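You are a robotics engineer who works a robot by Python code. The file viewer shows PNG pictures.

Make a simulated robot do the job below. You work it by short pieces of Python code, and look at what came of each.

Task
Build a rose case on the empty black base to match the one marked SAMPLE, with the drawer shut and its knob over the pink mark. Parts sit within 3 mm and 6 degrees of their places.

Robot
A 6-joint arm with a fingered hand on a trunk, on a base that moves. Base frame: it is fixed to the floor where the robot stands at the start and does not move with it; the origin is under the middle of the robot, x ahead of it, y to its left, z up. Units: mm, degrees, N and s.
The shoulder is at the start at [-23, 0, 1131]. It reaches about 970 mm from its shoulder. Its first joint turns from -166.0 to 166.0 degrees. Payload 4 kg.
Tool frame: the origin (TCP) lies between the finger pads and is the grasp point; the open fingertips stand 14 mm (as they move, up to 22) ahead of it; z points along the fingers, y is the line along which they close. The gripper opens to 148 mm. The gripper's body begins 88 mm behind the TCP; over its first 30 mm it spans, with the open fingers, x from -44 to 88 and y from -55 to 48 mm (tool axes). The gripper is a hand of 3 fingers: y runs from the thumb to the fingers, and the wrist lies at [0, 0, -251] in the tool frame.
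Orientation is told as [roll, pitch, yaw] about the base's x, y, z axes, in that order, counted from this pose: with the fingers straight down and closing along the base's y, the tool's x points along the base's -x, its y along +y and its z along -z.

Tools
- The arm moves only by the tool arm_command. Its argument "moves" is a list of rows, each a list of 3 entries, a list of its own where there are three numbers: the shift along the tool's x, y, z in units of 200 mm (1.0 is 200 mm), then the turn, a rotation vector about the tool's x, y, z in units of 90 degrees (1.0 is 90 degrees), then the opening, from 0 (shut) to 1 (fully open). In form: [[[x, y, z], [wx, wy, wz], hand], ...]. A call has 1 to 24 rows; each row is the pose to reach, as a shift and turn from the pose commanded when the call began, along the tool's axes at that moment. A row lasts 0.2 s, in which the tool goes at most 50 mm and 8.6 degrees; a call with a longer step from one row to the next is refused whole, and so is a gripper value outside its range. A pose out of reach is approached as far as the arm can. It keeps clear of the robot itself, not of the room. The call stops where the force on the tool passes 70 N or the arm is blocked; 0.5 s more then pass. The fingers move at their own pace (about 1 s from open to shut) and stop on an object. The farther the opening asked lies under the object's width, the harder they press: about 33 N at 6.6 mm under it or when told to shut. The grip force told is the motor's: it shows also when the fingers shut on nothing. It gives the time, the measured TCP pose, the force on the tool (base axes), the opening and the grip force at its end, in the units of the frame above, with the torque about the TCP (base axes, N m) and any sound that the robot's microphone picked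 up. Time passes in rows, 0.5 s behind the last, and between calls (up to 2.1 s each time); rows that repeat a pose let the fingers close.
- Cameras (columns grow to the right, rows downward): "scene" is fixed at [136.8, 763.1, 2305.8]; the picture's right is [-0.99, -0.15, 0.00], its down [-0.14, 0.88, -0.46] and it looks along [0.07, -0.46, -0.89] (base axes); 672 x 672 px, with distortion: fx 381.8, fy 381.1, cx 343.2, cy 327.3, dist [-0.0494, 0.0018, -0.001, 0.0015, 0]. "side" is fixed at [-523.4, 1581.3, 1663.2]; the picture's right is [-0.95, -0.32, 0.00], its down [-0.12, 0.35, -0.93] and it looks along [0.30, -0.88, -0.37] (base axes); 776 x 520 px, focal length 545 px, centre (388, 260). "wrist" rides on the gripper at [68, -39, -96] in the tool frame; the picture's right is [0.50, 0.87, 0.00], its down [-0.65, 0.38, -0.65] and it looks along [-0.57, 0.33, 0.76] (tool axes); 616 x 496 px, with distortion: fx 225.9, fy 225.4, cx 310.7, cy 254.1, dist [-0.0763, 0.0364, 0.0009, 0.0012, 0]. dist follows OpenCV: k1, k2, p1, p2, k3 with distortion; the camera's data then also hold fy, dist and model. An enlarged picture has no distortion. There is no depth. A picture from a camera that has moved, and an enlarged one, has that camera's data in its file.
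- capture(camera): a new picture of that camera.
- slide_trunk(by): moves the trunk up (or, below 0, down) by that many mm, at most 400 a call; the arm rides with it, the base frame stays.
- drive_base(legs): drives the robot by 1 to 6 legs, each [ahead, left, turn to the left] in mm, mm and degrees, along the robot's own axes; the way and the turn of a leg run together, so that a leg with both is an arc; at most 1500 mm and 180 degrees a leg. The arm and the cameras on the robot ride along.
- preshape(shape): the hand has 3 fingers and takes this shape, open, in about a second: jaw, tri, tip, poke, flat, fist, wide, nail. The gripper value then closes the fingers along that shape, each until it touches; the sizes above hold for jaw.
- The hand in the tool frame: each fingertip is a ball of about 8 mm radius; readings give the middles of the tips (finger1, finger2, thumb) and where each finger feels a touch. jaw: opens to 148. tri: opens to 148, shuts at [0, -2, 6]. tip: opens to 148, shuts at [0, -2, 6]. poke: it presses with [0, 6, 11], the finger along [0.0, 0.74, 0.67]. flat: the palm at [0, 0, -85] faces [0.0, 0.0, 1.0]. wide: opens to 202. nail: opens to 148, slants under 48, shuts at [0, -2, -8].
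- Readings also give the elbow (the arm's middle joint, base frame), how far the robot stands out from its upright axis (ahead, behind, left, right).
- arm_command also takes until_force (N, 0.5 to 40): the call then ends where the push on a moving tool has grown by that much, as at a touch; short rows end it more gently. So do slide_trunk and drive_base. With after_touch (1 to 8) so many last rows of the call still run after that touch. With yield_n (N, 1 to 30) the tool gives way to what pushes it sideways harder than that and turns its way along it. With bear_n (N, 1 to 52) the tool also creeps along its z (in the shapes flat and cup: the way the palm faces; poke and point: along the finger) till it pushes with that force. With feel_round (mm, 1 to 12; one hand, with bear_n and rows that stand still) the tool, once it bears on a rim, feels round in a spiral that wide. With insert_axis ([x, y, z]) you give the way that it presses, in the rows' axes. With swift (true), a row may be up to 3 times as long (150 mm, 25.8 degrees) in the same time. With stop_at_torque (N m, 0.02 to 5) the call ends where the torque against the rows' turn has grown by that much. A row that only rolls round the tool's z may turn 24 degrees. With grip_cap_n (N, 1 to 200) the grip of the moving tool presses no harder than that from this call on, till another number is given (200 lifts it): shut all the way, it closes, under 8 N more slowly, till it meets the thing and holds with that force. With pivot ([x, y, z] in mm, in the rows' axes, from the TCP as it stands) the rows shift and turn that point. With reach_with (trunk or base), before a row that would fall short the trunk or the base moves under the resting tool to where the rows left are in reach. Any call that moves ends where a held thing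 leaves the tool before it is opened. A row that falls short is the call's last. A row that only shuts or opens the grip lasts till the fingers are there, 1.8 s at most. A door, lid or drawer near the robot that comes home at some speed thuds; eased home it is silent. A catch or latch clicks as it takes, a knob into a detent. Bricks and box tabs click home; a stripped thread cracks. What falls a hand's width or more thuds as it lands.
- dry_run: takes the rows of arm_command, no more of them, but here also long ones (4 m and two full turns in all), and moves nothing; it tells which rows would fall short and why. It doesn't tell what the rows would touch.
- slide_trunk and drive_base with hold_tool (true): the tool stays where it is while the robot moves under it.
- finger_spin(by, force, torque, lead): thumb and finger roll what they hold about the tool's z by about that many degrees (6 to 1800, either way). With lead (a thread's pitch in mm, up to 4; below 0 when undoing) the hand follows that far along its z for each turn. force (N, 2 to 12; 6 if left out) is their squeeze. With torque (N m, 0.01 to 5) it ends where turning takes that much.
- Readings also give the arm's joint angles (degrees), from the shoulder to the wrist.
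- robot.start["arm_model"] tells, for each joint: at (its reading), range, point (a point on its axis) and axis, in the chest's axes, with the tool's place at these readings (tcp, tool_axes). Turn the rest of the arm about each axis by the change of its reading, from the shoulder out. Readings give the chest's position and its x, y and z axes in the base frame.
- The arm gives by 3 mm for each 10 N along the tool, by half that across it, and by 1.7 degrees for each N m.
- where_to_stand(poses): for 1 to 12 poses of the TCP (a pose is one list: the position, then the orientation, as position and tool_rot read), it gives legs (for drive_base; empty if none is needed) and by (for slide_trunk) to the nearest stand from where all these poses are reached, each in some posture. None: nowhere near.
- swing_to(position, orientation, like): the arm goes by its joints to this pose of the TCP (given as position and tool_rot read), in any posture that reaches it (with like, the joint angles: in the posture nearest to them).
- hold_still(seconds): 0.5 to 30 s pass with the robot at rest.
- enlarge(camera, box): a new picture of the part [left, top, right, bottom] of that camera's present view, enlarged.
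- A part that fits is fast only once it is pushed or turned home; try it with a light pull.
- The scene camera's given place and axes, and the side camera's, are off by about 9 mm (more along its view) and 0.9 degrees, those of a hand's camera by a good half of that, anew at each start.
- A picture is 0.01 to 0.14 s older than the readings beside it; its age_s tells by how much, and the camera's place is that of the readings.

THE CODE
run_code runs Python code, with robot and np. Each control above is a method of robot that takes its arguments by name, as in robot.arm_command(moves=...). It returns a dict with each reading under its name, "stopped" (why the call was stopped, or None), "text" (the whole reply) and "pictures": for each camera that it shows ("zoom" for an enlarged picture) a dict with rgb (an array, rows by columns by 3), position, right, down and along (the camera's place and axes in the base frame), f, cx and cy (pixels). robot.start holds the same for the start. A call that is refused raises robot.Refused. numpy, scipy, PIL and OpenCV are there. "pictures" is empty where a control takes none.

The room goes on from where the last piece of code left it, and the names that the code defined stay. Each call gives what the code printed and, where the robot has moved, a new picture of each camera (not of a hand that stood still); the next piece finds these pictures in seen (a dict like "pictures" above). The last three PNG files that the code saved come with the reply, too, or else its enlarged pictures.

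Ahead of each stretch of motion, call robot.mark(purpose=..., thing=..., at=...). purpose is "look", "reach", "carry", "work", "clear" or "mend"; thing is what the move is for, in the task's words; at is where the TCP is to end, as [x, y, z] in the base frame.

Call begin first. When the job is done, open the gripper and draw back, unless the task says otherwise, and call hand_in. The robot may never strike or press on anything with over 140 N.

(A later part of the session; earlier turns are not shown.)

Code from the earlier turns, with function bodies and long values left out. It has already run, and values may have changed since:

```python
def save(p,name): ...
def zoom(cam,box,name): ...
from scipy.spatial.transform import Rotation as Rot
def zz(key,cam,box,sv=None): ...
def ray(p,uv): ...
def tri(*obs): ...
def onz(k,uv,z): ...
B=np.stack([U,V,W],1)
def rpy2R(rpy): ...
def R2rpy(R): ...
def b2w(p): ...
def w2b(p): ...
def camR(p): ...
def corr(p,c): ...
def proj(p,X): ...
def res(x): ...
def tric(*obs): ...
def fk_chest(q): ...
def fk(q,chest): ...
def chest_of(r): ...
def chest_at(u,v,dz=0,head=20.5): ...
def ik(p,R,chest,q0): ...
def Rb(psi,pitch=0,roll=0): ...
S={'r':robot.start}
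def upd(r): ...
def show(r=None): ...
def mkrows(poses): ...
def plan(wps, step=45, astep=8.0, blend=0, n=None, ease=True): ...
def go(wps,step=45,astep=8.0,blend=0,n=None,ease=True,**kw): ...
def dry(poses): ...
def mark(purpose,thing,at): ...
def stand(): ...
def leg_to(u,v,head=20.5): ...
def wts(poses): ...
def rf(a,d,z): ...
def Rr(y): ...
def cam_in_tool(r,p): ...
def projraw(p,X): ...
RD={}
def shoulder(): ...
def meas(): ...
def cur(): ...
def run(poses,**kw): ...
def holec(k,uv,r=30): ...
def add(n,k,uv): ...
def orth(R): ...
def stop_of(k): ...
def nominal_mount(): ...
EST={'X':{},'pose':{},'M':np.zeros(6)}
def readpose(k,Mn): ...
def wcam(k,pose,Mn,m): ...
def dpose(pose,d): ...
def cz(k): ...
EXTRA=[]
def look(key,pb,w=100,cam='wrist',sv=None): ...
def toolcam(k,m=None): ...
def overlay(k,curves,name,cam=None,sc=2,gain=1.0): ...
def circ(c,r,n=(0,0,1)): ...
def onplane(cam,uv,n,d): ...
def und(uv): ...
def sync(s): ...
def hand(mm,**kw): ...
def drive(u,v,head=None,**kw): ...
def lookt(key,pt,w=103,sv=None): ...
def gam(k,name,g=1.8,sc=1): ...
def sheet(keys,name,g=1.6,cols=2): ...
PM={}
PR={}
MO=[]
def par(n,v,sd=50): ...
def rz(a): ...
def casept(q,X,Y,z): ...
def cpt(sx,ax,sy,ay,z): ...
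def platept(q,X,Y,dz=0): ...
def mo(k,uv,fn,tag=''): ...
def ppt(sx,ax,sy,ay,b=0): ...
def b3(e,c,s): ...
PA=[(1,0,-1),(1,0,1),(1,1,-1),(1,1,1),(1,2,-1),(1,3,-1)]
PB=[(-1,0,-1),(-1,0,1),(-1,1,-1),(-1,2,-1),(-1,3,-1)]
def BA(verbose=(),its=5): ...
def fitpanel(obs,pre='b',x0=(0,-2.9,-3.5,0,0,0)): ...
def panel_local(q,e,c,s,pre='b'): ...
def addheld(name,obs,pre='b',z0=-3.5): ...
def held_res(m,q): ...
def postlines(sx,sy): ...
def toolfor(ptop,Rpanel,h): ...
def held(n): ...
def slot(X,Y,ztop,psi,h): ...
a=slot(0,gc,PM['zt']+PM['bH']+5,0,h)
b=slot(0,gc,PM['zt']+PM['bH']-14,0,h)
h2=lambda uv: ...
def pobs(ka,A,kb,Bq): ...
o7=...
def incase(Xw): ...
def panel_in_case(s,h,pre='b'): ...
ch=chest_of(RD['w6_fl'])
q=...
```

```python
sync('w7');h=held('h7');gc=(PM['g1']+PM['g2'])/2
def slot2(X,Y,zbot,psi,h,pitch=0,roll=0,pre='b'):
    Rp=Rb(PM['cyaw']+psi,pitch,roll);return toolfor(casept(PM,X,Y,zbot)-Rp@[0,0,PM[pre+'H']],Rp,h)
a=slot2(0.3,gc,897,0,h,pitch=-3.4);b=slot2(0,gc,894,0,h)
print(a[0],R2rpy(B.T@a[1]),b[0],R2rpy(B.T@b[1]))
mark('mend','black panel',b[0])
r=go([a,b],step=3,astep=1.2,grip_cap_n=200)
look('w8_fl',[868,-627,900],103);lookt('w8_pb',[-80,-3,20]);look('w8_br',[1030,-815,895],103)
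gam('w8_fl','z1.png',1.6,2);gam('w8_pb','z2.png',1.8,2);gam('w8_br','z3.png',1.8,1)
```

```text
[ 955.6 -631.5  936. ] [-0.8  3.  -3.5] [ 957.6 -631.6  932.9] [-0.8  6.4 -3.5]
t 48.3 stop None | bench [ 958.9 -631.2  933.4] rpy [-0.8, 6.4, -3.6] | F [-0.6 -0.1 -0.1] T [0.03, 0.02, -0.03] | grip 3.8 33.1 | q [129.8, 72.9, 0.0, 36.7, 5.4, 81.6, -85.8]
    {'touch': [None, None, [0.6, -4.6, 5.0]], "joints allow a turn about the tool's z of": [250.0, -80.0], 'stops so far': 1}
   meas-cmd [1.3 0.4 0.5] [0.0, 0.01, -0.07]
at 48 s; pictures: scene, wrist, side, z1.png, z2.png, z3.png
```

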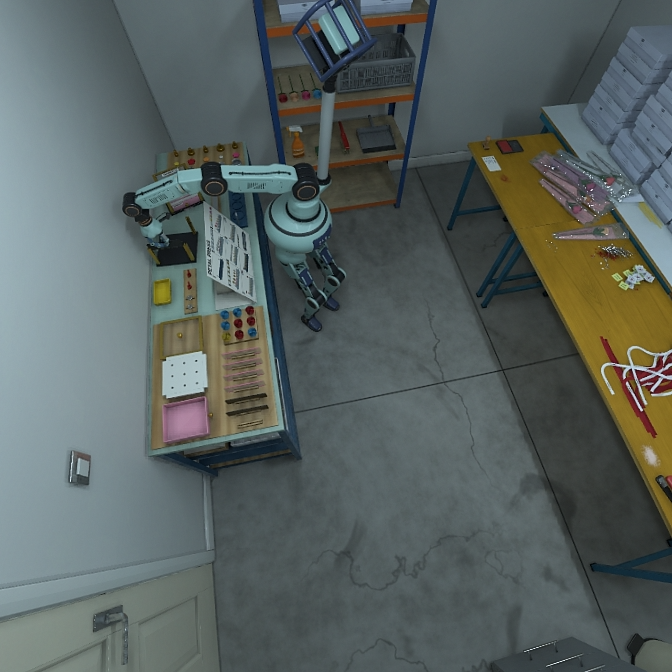

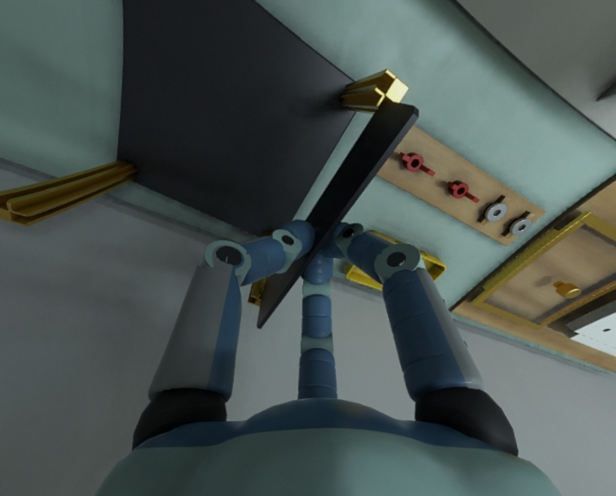

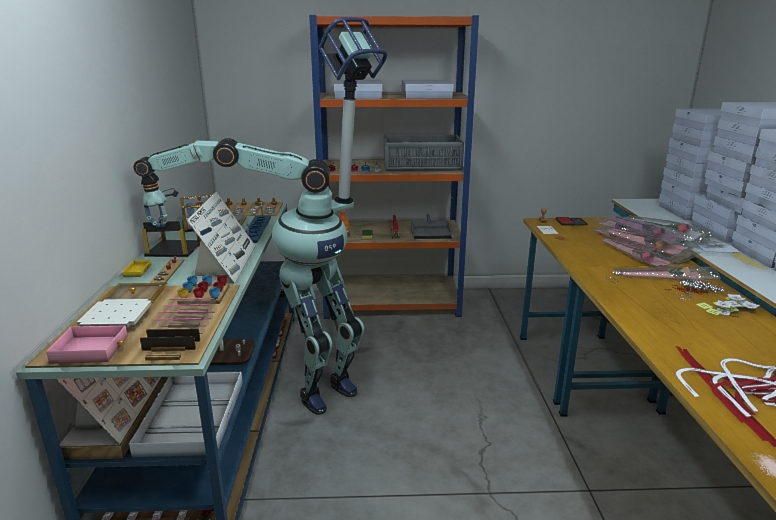

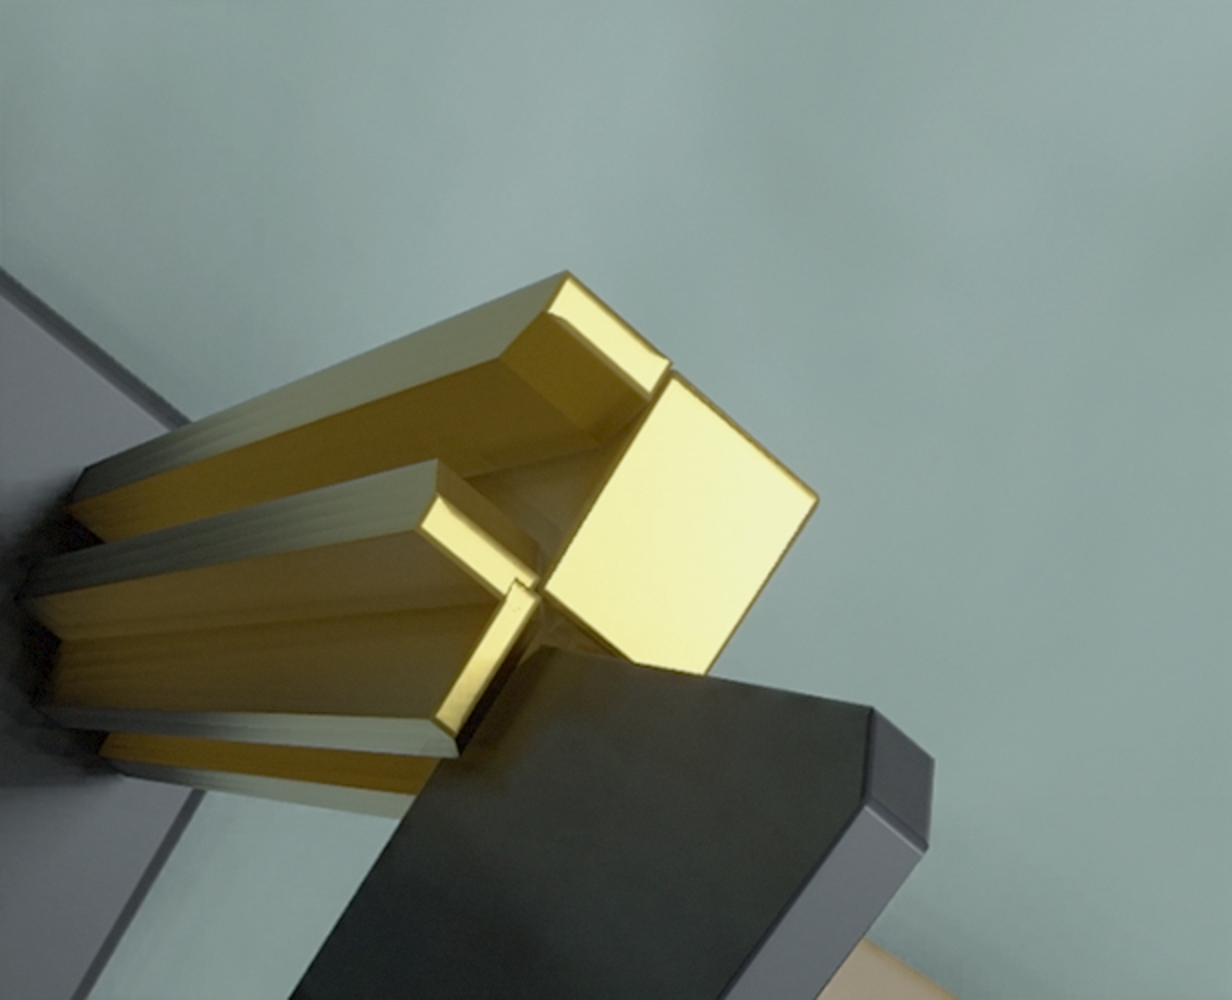

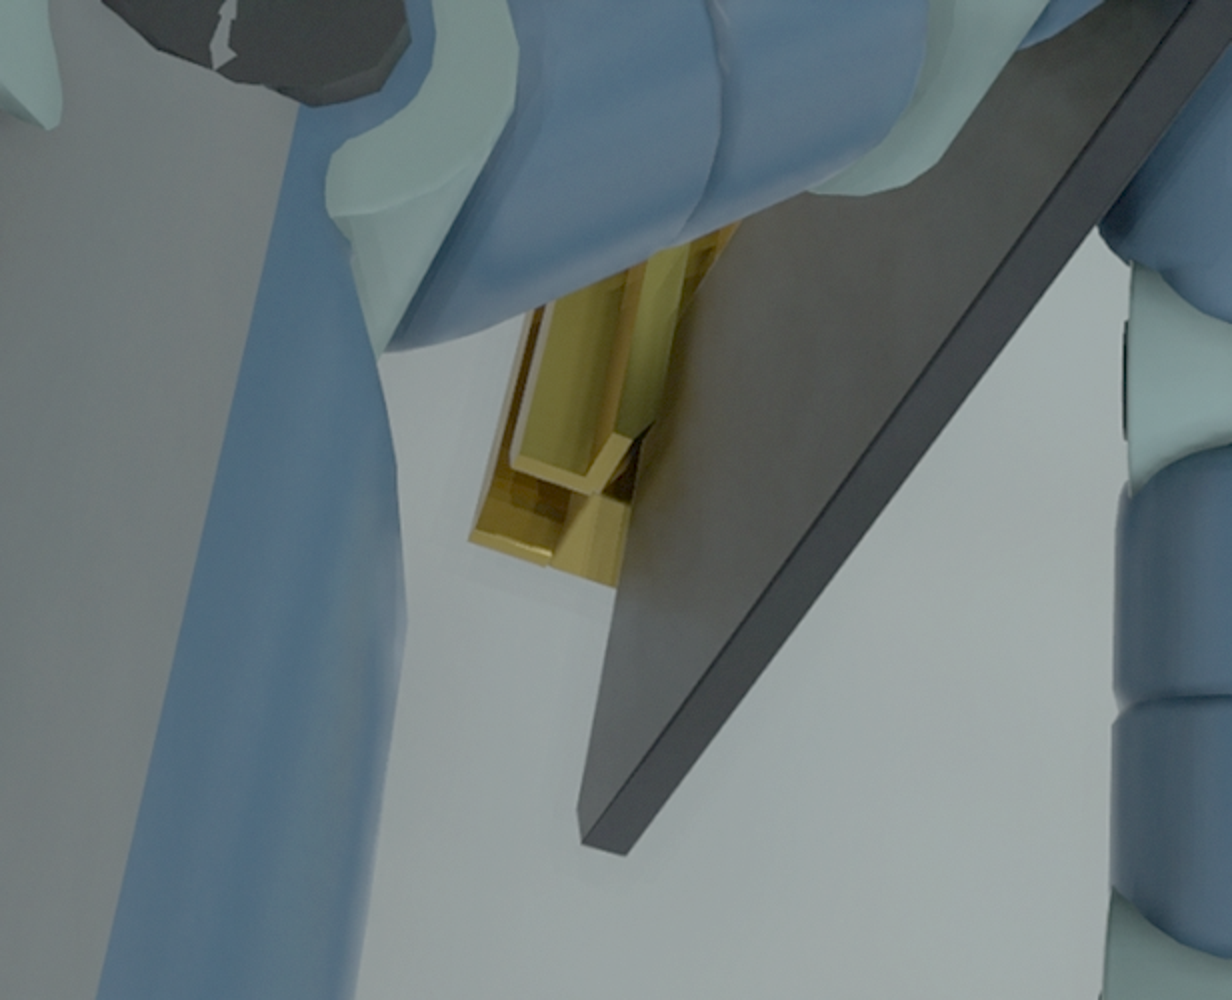

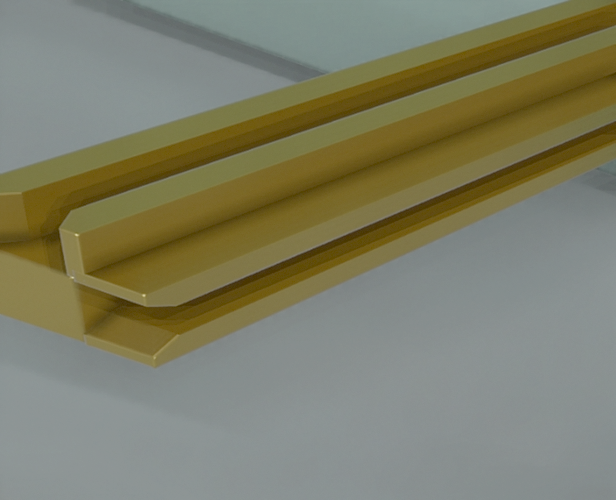

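```python
MO[:]=[m for m in MO if not(m[0]=='w7_pb' and abs(m[1][0]-258.25)<.1)]
for ax,ay,z,uv in [('ao','ao','zt',(820,497)),('ao','ac','zt',(672,367)),('ao','af','zt',(567,269)),('ac','ac','zt',(539,593)),('ai','af','zt',(416,528)),('af','ai','zt',(431,717)),('ao','af','zb',(85,467)),('g2','af','zc',(499,358)),('g1','af','zc',(437,459)),('af','g1','zc',(459,757))]: mo('w8_fl',h2(uv),cpt(-1,ax,1,ay,z),'FL')
for ax,ay,uv in [('ao','af',(467,541)),('af','ai',(614,431))]: mo('w8_pb',h2(uv),cpt(1,ax,1,ay,'zt'),'BL')
for ax,ay,uv in [('ao','af',(157,368)),('af','ai',(77,235)),('ai','af',(145,295))]: mo('w8_br',uv,cpt(1,ax,-1,ay,'zt'),'BR')
o8=pobs('w8_fl',[h2(x) for x in[(867,804),(928,850),(872,707),(935,757),(541,645)]],'w8_pb',[h2(x) for x in[(583,843),(626,856),(576,808)]])
addheld('h8',o8);BA(['BL']);panel_in_case('w8',held('h8'))
```

```text
cost 88.6 n 222 M [5.17, -2.45, -2.39, 0.3, -0.33, 0.43] sd [1.2, 1.75, 1.65, 0.04, 0.04, 0.04]
w7 [ 954.1 -631.4  931. ] [-0.84, -0.54, -3.55] d [-0.92, 0.06, -0.61, -0.07, 0.01, 0.03]
w8 [ 958.7 -631.6  933.3] [-0.81, 6.35, -3.42] d [-0.05, -0.22, 0.23, 0.02, -0.09, 0.21]
cu 949.02(1.25), cv -717.89(1.81), cyaw -4.15(0.04), zt 904.12(1.67), zb 789.48(1.75), ao 90.96(0.22), ac 82.23(0.20), af 76.13(0.18), pu 914.96(1.29), pv -9.87(1.77), pyaw -0.22(0.05), pz 821.14(1.68), pt 13.42(0.12), phc 75.29(0.12), pho 91.04(0.13), pp 50.01(0.06), bL 80.94(0.26), bH 44.39(0.22), bT 2.88(0.04), bc 2.59(0.03), b3u 674.98(1.25), b3v 240.69(1.74), b3z 831.13(1.75), b3yaw -0.13(0.08), b3roll -0.05(0.20), ai 81.18(0.20), g1 84.05(0.21), g2 88.07(0.22), t1 82.60(0.23), t2 89.57(0.24), zc 901.25(1.69), bcz 4.16(0.07), ab 98.00(50.00), h4x 1.51(1.24), h4y -1.69(1.77), h4z -3.40(1.71), h4a -0.50(0.15), h4b -0.06(0.12), h4c -0.22(0.07), h5x 1.19(1.24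), h5y -0.77(1.77), h5z -4.87(1.71), h5a -1.34(0.14), h5b 0.15(0.11), h5c 0.67(0.07), h6x 1.16(1.24), h6y -0.77(1.77), h6z -4.82(1.71), h6a -1.29(0.17), h6b 0.12(0.12), h6c 0.69(0.08), h7x 2.89(1.26), h7y -0.70(1.78), h7z -4.77(1.80), h7a -0.85(0.60), h7b -6.48(0.54), h7c 0.64(0.22), h8x 2.08(1.24), h8y -0.00(1.77), h8z -5.05(1.71), h8a 0.89(0.24), h8b -3.31(0.17), h8c 0.80(0.10)
   s_hand tip1 [524. 605.] [-0.6 -4.1]
   s_hand tip2 [132. 560.] [ 3.6 -3.5]
   w7_pb BL [239.2 230.8] [0.2 0.8]
   w7_pb BL [307.2 188.2] [ 0.4 -0.7]
   w8_pb BL [233.2 270.2] [ 1.3 -0.2]
   w8_pb BL [306.8 215.2] [0.5 1.1]
 end 1 [[-79.1, 86.7, 938.6], [-81.0, 85.6, 902.6], [-78.7, 85.5, 898.4]]
 end -1 [[82.5, 86.7, 930.1], [80.6, 85.6, 894.1], [77.8, 85.5, 890.1]]
at 48 s; pictures: none, as the robot has not moved
```

```python
sync('w8');h=held('h8');h[3]=0.3;h[4]=-3.0
a=slot2(0,gc,890,0,h);b=slot2(0,gc,870,0,h);print(a[0],R2rpy(B.T@a[1]))
mark('carry','black panel',[957,-631,828])
r=go([a,b],step=4,astep=1.5,until_force=4)
look('w9_fl',[868,-627,890],103);lookt('w9_pb',[-80,-3,5])
gam('w9_fl','z1.png',1.6,2);gam('w9_pb','z2.png',1.8,2)
```

```text
[ 957.1 -632.1  929.2] [ 0.3  3.  -3.3]
t 50.4 stop None | bench [ 957.7 -631.5  908.8] rpy [0.3, 3.2, -3.4] | F [-0.7 -0.5 -0.8] T [0.01, -0.0, 0.01] | grip 3.8 33.3 | q [129.9, 69.6, 0.0, 47.3, 6.4, 71.0, -86.8]
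    {'touch': [None, None, [0.1, -4.8, 5.1]], "joints allow a turn about the tool's z of": [260.0, -80.0], 'stops so far': 1}
   meas-cmd [ 0.6  0.7 -0.4] [-0.01, 0.2, -0.05]
at 50 s; pictures: scene, wrist, side, z1.png, z2.png
```

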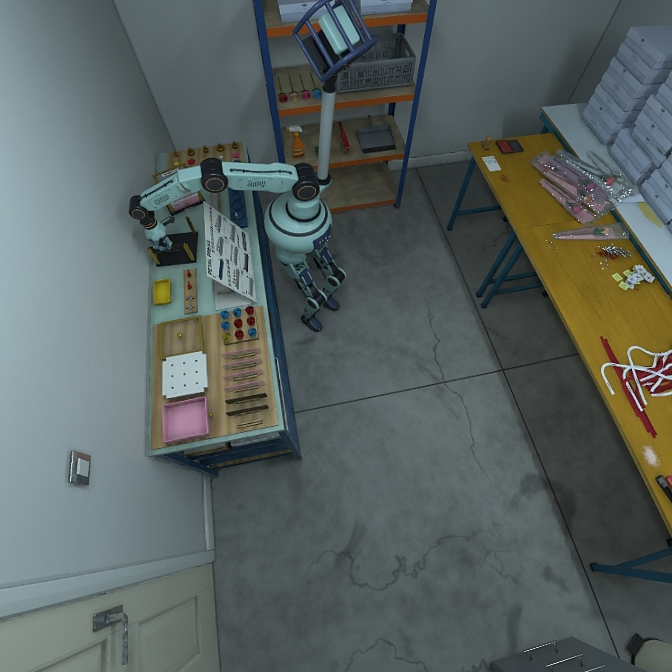

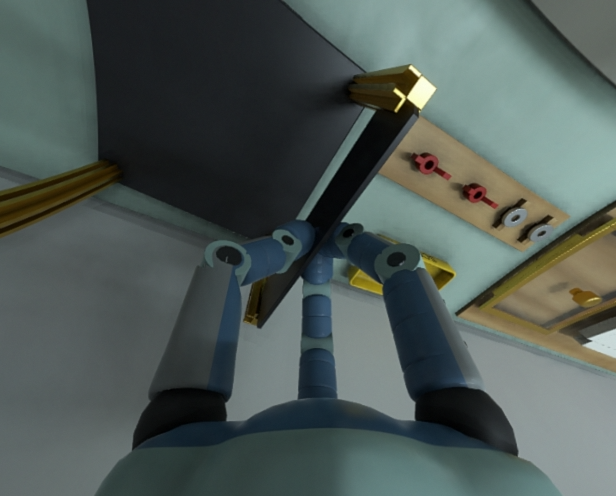

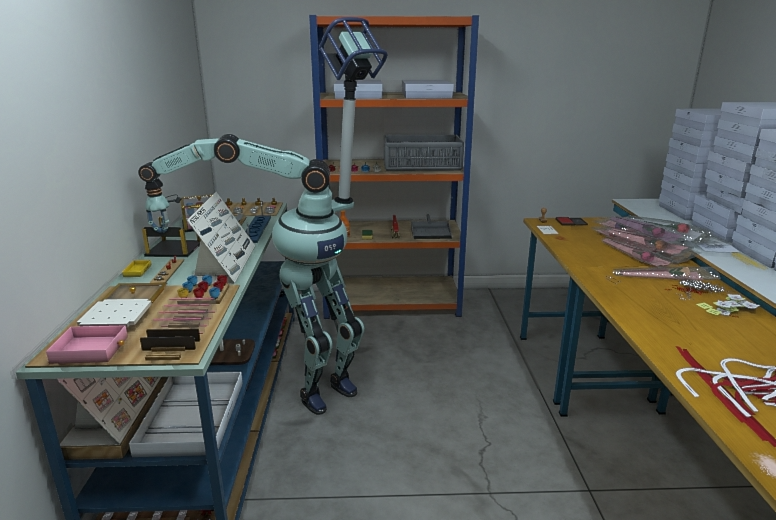

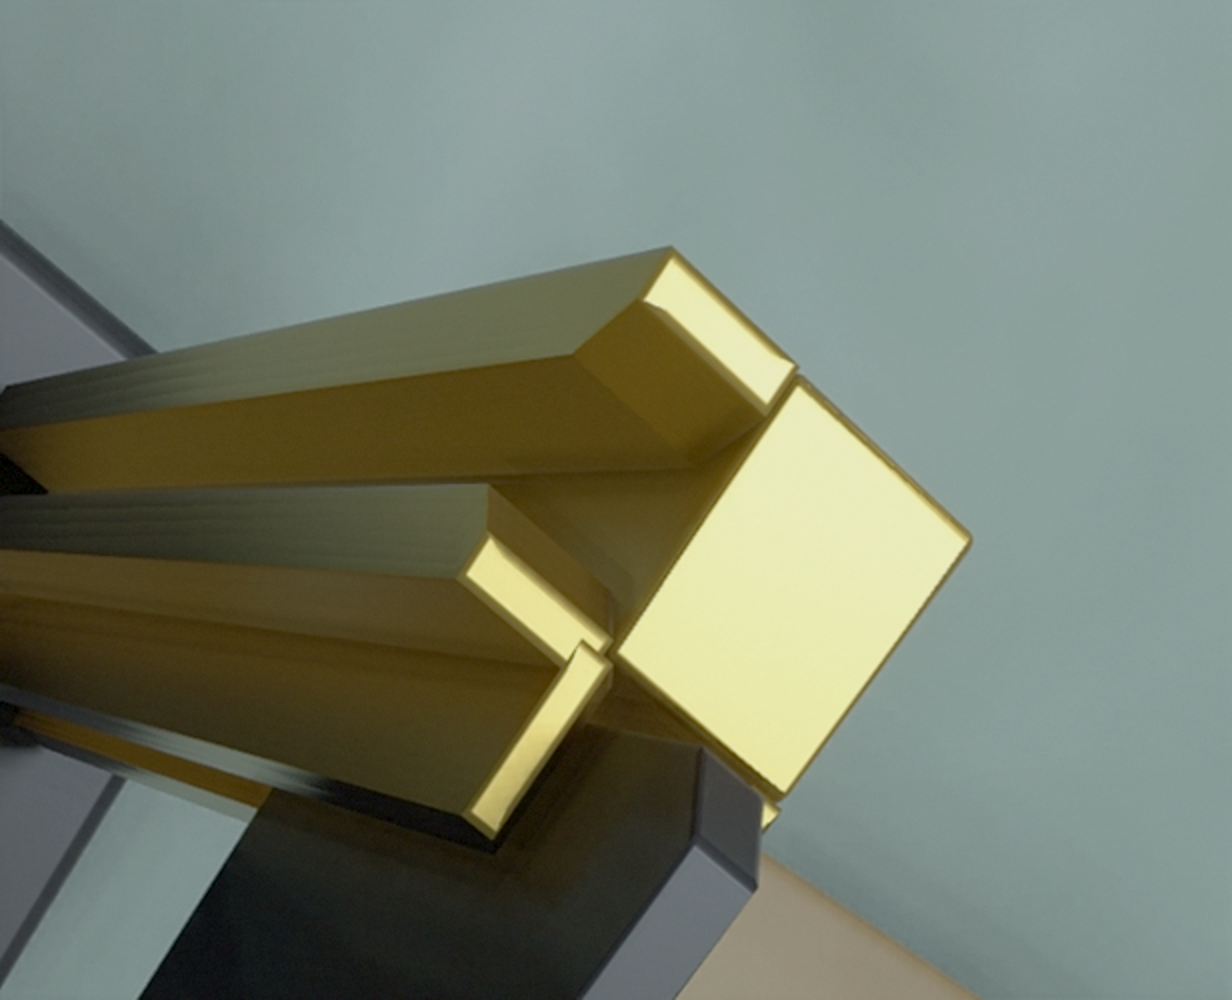

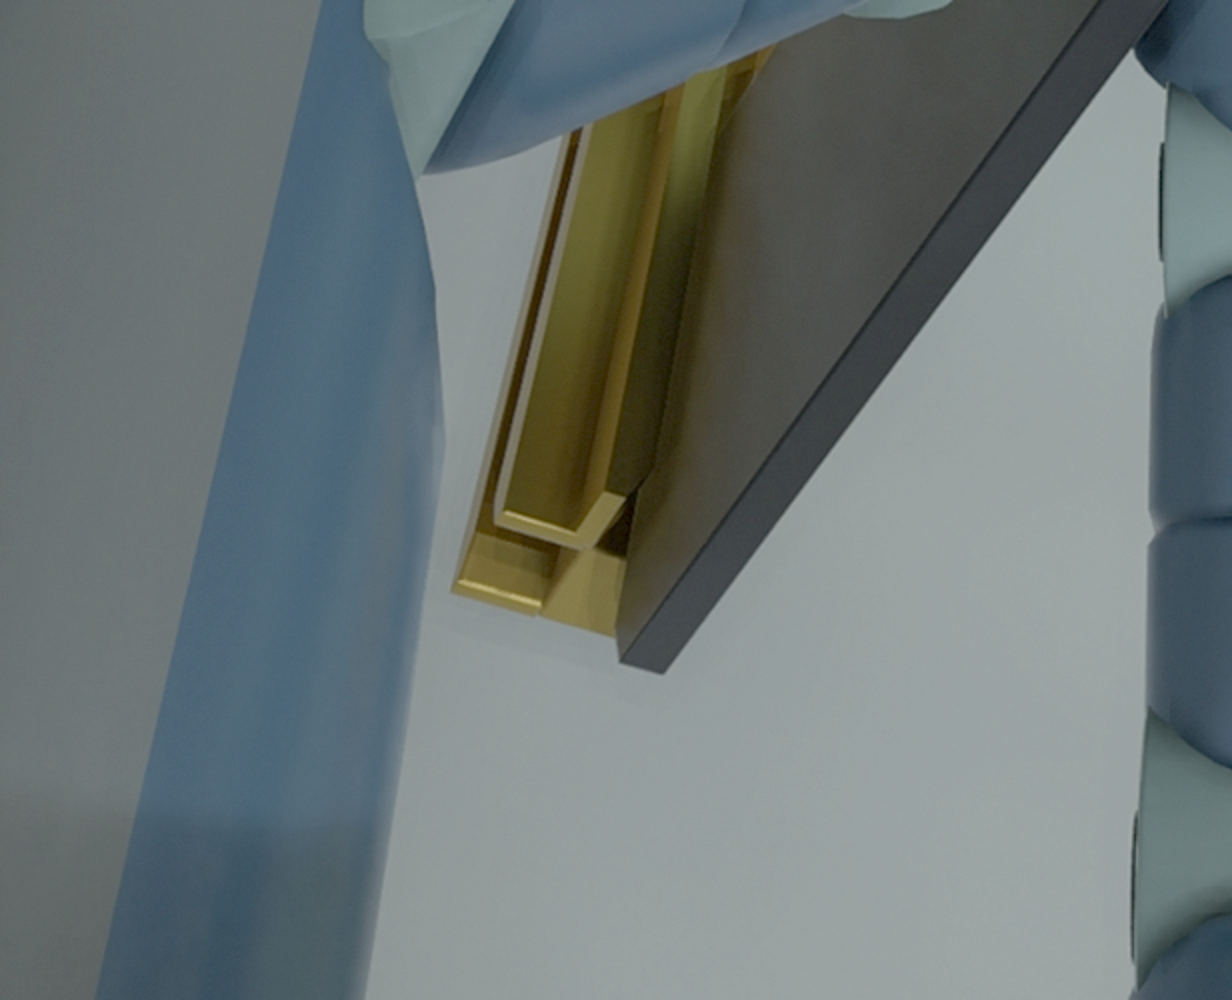

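```python
c=slot2(0,gc,PM['zb']-3,0,h)
r=go([c],step=5,ease=False,until_force=5)
```

```text
t 54.6 stop stopped in row 17: the force on the tool changed by as much as was asked; the commanded pose now lies on the row's line, as far along as the tool got | bench [ 957.6 -630.6  829.4] rpy [0.2, 3.1, -3.5] | F [0.  0.3 0.9] T [0.01, -0.03, 0.01] | grip 4.2 33.2 | q [129.3, 76.4, 0.0, 46.9, 6.8, 64.5, -87.0]
    {'touch': [None, None, [0.0, -4.1, 4.5]], "joints allow a turn about the tool's z of": [260.0, -80.0], 'stops so far': 1, 'stopped in row 17': "the force on the tool changed by as much as was asked; the commanded pose now lies on the row's line, as far along as the tool got"}
at 55 s; pictures: scene, wrist, side
```

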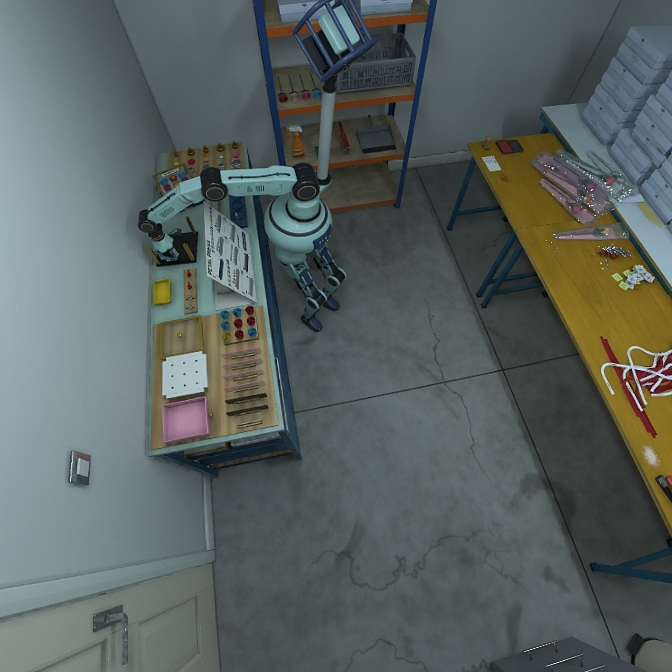

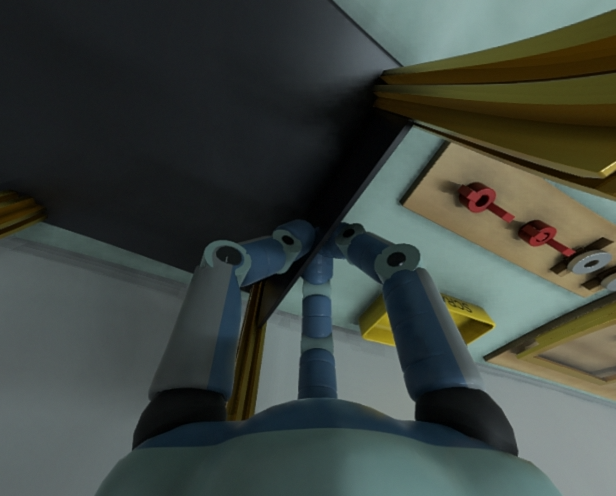

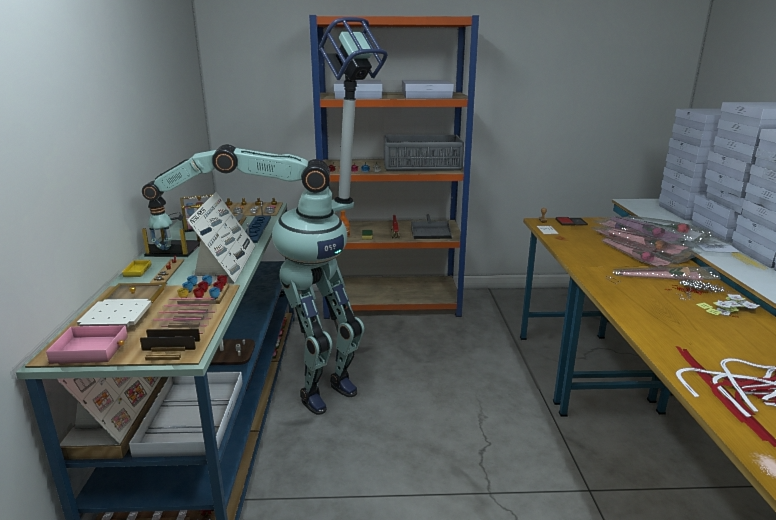

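```python
look('d_arm10',[700,-640,1100],190,'side','z1.png');look('s_arm10',[750,-640,1130],150,'scene','z2.png');R10=S['r']
p0=w2b(meas()[0]);S['cmd']=None
mark('clear','black panel',[900,-600,1000])
hand(22)
go([([p0[0],p0[1],870],None),([p0[0]-5,p0[1],950],Rb(-3)),([880,-590,985],Rb(-2),24)],blend=30)
mark('reach','black panel',[675,193,826])
r=drive(272,-280)
look('w10_dec',[1085,300,775],110,sv='z3.png')
```

```text
t 55.7 stop None | bench [ 957.5 -630.7  829.1] rpy [0.2, 3.1, -3.5] | F [ 0.2 -0.4 -0.9] T [0.0, 0.01, 0.02] | grip 23.1 0.1 | q [129.3, 76.4, 0.0, 46.9, 6.8, 64.6, -87.0]
    {'mean force': [0.18, 0.17, 0.41], "joints allow a turn about the tool's z of": [260.0, -80.0], 'stops so far': 1}
   meas-cmd [-0.1 -0.1 -0.3] [0.0, 0.0, 0.0]
t 57.3 stop None | bench [ 880.5 -591.2  985.7] rpy [0.0, -0.1, -2.1] | F [-0.5 -0.   0.1] T [-0.02, 0.02, 0.0] | grip 21.9 0.1 | q [126.4, 47.2, 0.0, 77.5, 6.8, 59.6, -85.9]
    {"joints allow a turn about the tool's z of": [250.0, -80.0], 'stops so far': 1}
   meas-cmd [ 0.5 -1.2  0.7] [-0.0, -0.1, -0.1]
t 60.2 stop None | bench [ 885.2 -239.2  986.4] rpy [0.1, -0.0, -2.5] | F [-0.2  0.4  0.1] T [0.07, -0.02, 0.03] | grip 21.9 0.1 | q [126.4, 47.4, 0.0, 77.2, 6.8, 59.9, -85.9]
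    {'stops so far': 1}
   stand (array([ 273.3, -285.7]), 151.9) shoulder [ 286.7 -301.5 1131. ]
at 60 s; pictures: scene, wrist, side, z1.png, z2.png, z3.png
```

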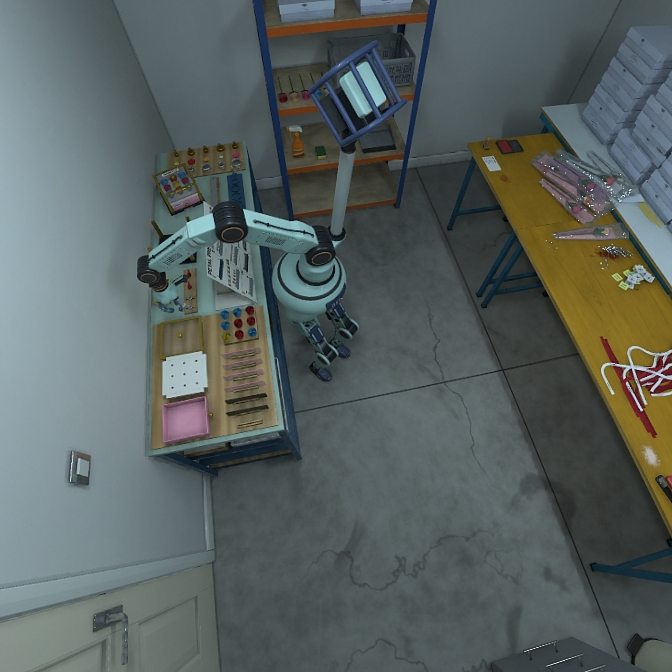

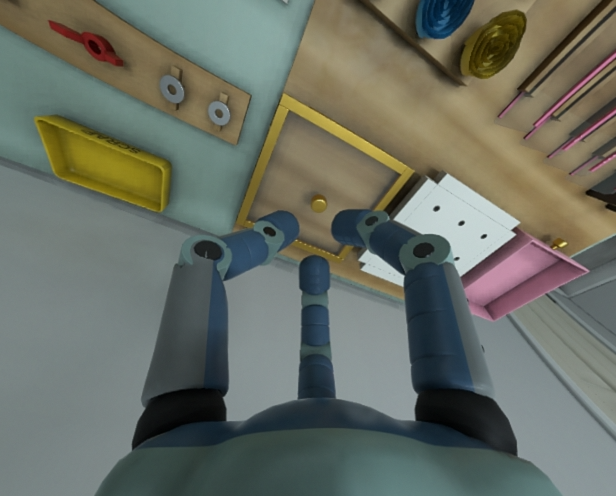

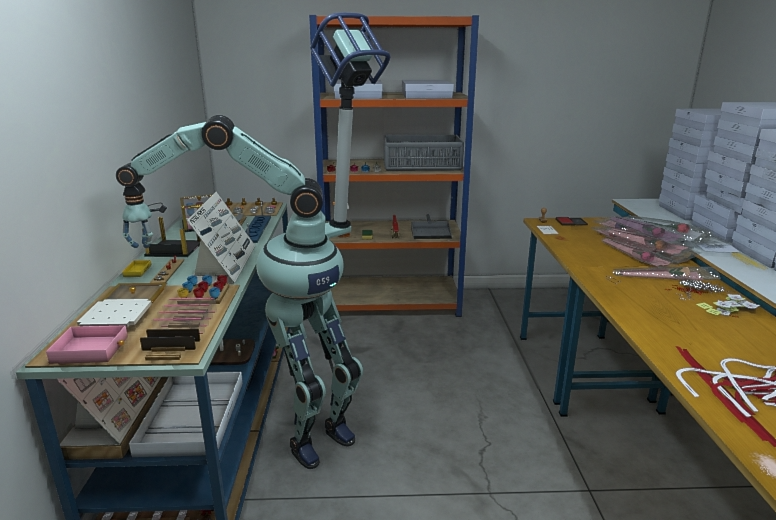

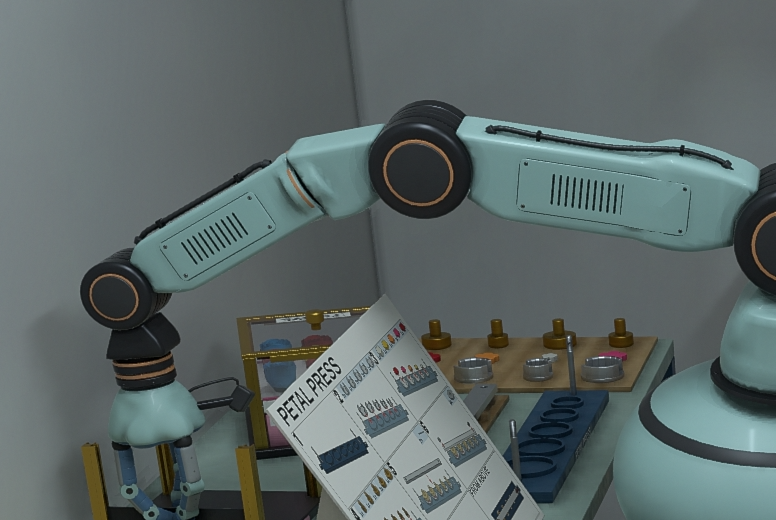

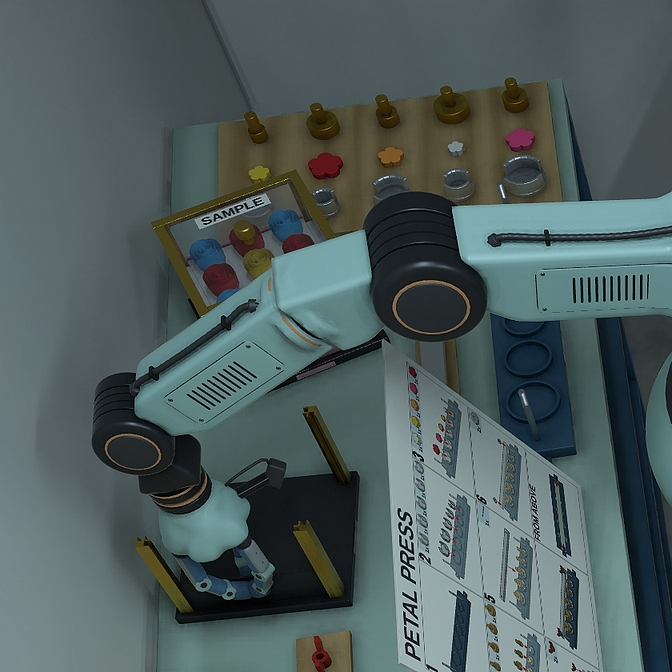

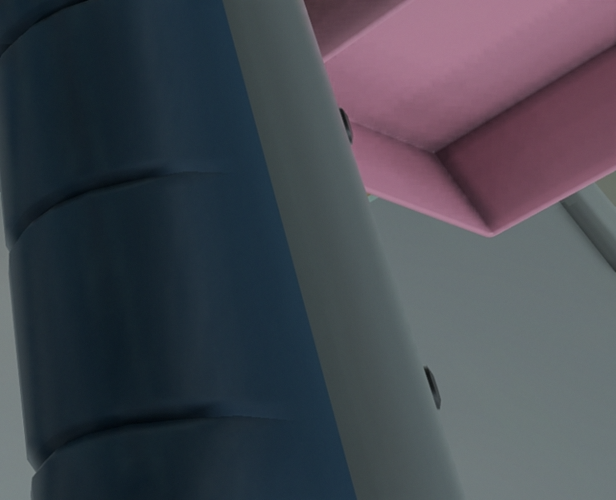

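```python
look('w10_pl',[915,-10,821],125);look('w10_lid',[934,-200,805],190);look('w10_knob',[934,-200,812],103);look('w10_dr',[915,180,820],150);look('w10_ro',[712,-160,820],160);look('w10_sc',[950,-450,800],260)
sheet(['w10_pl','w10_lid','w10_dr','w10_ro'],'z1.png',1.2)
go([([830,-80,975],Rb(-1)),([675,193,900],Rb(-0.2)),([675,193,850],Rb(-0.2),22)],blend=40)
look('w11_a',[596,190,815],110);look('w11_b',[753,190,815],110);look('w11_pl',[880,38,821],125);look('w11_dr',[825,180,810],130)
sheet(['w11_a','w11_b','w11_pl','w11_dr'],'z2.png',1.6)
```

```text
z1.png ['w10_pl', 'w10_lid', 'w10_dr', 'w10_ro'] tile 616 500
t 63.2 stop None | bench [672.8 195.3 848.9] rpy [-0.2, 0.3, -0.6] | F [ 0.8 -0.1  0.6] T [-0.01, -0.02, 0.02] | grip 21.9 0.0 | q [79.4, 57.6, 0.0, 71.2, 9.5, 50.5, -43.2]
    {"joints allow a turn about the tool's z of": [210.0, -130.0], 'stops so far': 1}
   meas-cmd [-2.2  2.3 -1.1] [-0.2, 0.3, -0.4]
z2.png ['w11_a', 'w11_b', 'w11_pl', 'w11_dr'] tile 616 500
at 63 s; pictures: scene, wrist, side, z1.png, z2.png
```

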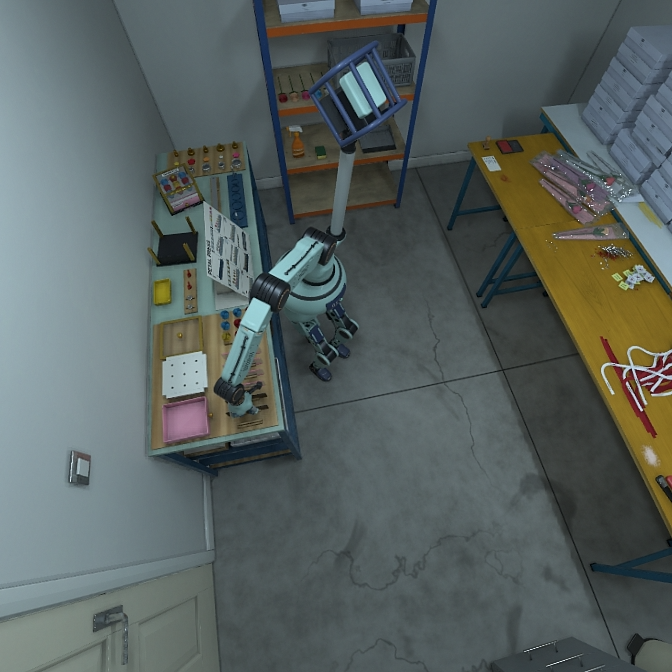

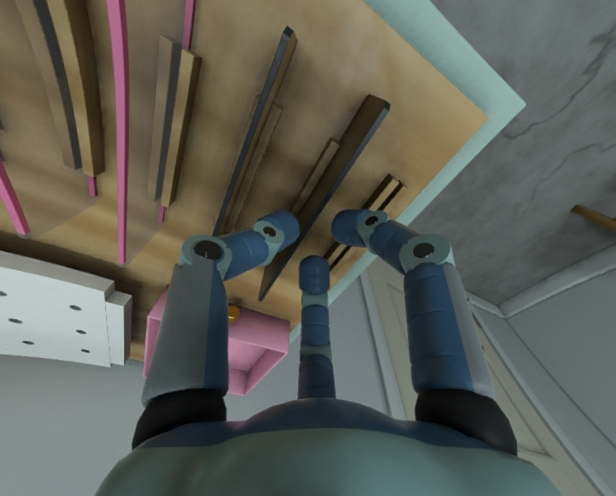

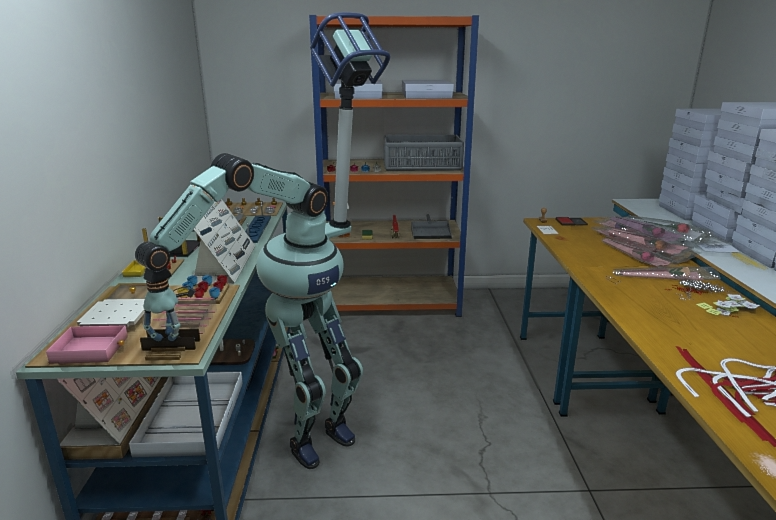

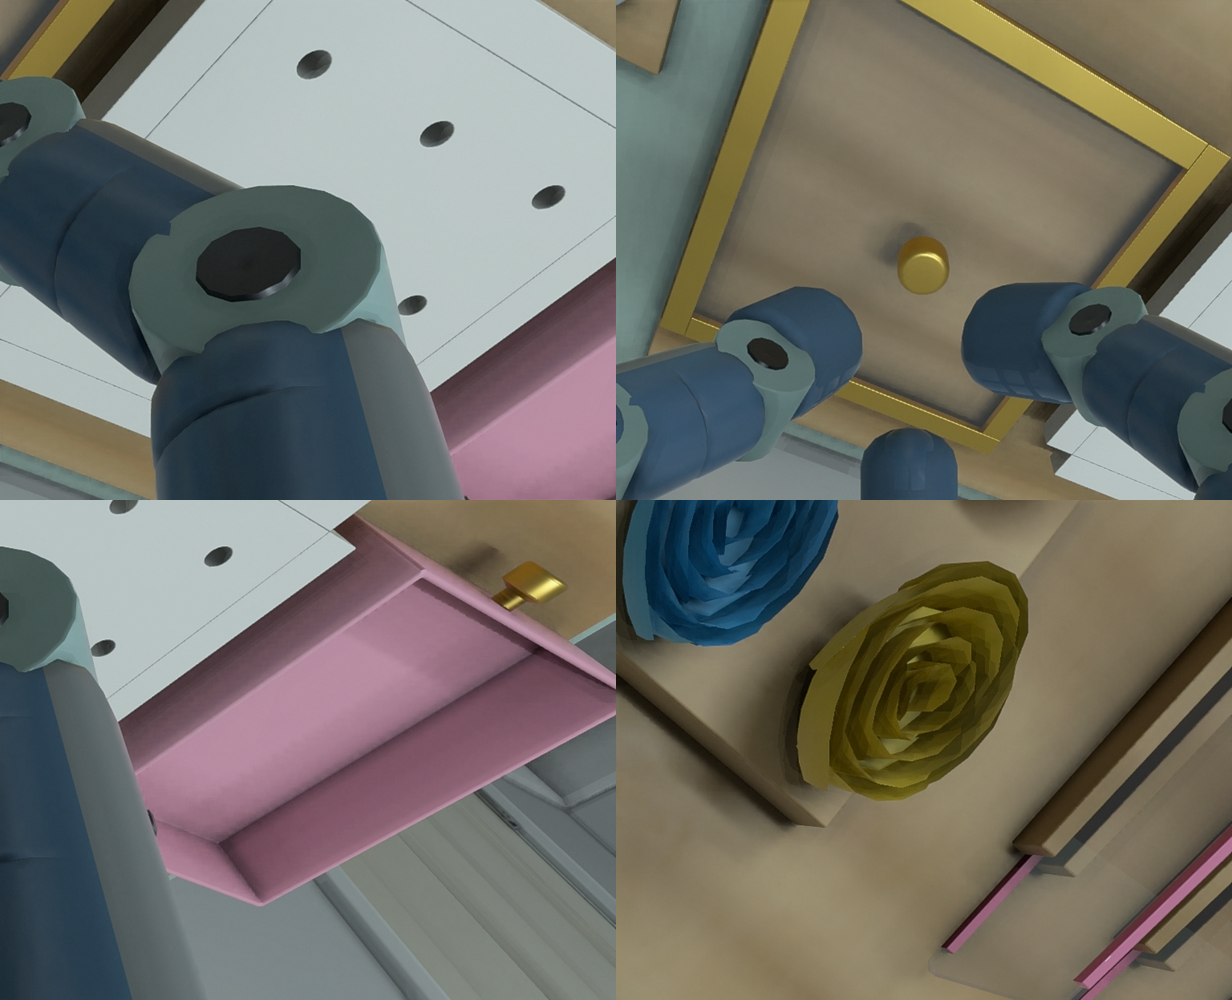

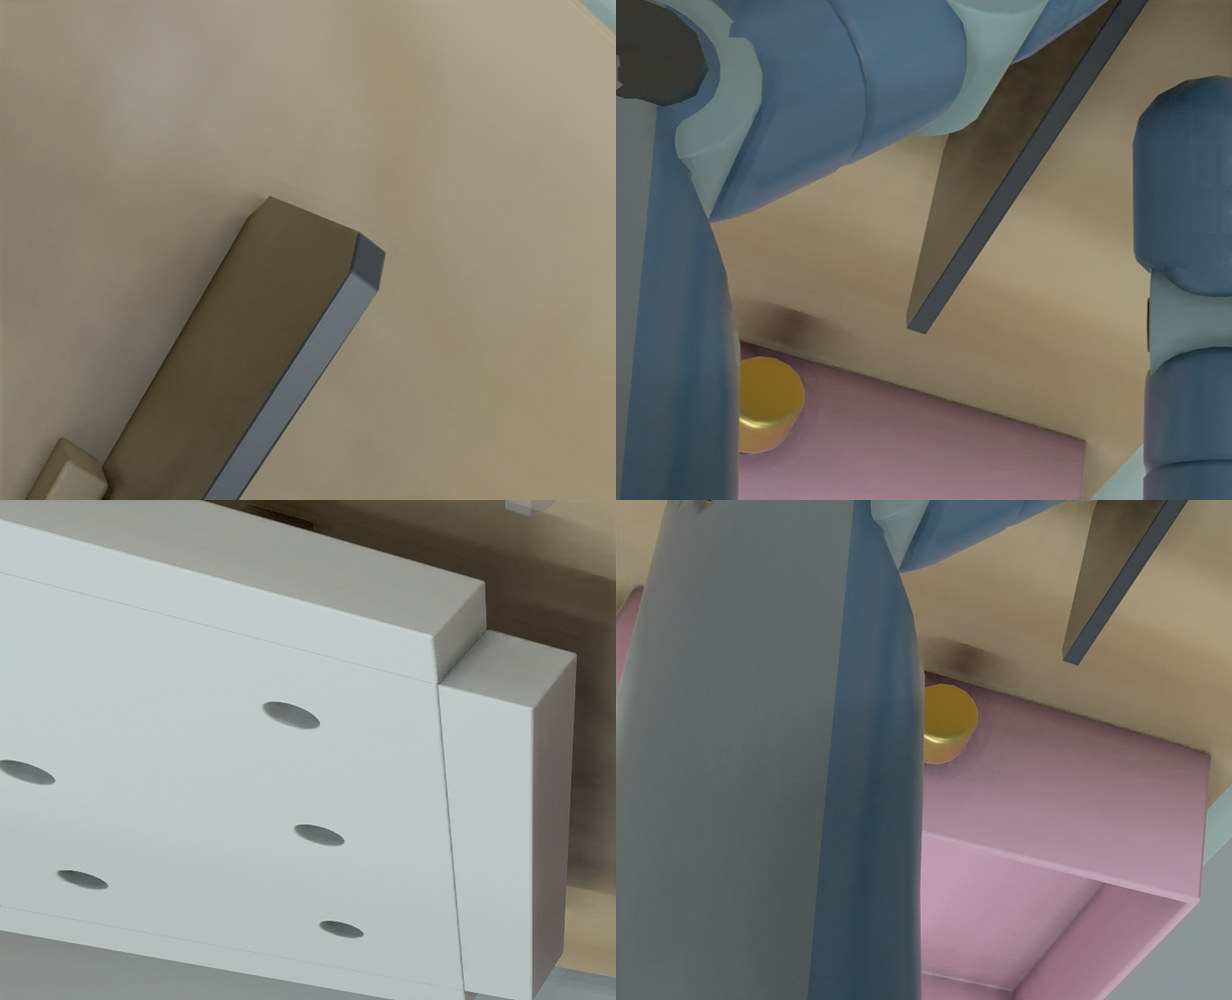

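```python
def mh(k,uv,i,j,r=30): mo(k,holec(k,uv,r),lambda q,i=i,j=j:platept(q,(i-1)*q['pp'],(j-1)*q['pp']),'H')
mh('w10_pl',(314,64),0,0,24);mh('w10_pl',(437,133),0,1,24);mh('w10_pl',(548,196),0,2,24)
mh('w11_pl',(291,215),0,2,36);mh('w11_pl',(319,335),1,2,32);mh('w11_pl',(341,429),2,2,30);mh('w11_pl',(82,380),2,1,32)
for uv,a in [((438,185),(-1,'phc',1,'phc')),((532,208),(-1,'phc',1,'pho')),((576,153),(-1,'phc',1,'pho',1)),((433,135),(-1,'pho',1,'phc')),((485,81),(-1,'pho',1,'phc',1))]: mo('w11_pl',uv,ppt(*a),'PL')
add('dr_nr','w11_dr',(583,399));add('dr_nrb','w11_dr',(595,254));add('dr_nl','w10_dr',(260,406));add('dr_fr','w10_dr',(424,68));add('lidknob','w10_lid',(307,272))
for n,v in dict(b2u=675,b2v=190,b2yaw=0,b2roll=0).items(): par(n,v)
def bst(n):
    return lambda e,c,s:(lambda q: b2w([q[n+'u'],q[n+'v'],q['b3z']])+Rb(q[n+'yaw'],0,q[n+'roll'])@panel_local(q,e,c,s))
for k,uv,a in pobs('w11_a',[(351,271),(378,290),(359,232),(385,252),(270,196),(247,218)],'w11_b',[(291,328),(309,334)]): mo(k,uv,bst('b2')(*a),'B2')
def tipres(m,q):
    c=toolcam('w3_t',m);u=proj(c,np.array([-21.7,12.6,6]))[0,0]
    return [(u-307.3)/1.5,(q['h4y']-(6-q['h4z'])*np.radians(q['h4a'])+3.0)/0.3]
EXTRA[:]=[held_res,tipres]
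def BAq(*a,**k):
    import io,contextlib
    b=io.StringIO()
    with contextlib.redirect_stdout(b): BA(*a,**k)
    for l in b.getvalue().splitlines():
        if not l.startswith('cu '): print(l)
def pv(*ns): print(', '.join('%s %.2f'%(n,PM[n]) for n in PM if any(n.startswith(s) for s in ns)))
BAq(its=4);pv('c','z','b2','b3','h4','pu','pv','pz')
```

```text
cost 97.0 n 247 M [3.23, -4.0, -1.79, 0.31, -0.32, 0.42] sd [0.64, 0.31, 1.56, 0.04, 0.04, 0.04]
w10 [ 885.2 -238.9  986.4] [0.07, 0.02, -2.53] d [0.06, 0.53, 0.01, -0.01, 0.0, -0.02]
w11 [673.6 194.9 848.7] [-0.1, 0.31, -0.51] d [0.51, 0.58, -0.05, -0.0, 0.04, 0.07]
   s_hand tip2 [132. 560.] [ 6.3 -1.4]
cu 950.69, cv -719.66, cyaw -4.15, zt 903.55, zb 788.92, pu 916.59, pv -11.63, pz 820.45, b3u 676.56, b3v 239.04, b3z 830.43, b3yaw -0.14, b3roll -0.05, zc 900.68, h4x -0.45, h4y -3.20, h4z -2.72, h4a -0.50, h4b -0.06, h4c -0.22, b2u 676.83, b2v 189.41, b2yaw -0.26, b2roll -0.12
at 63 s; pictures: none, as the robot has not moved
```

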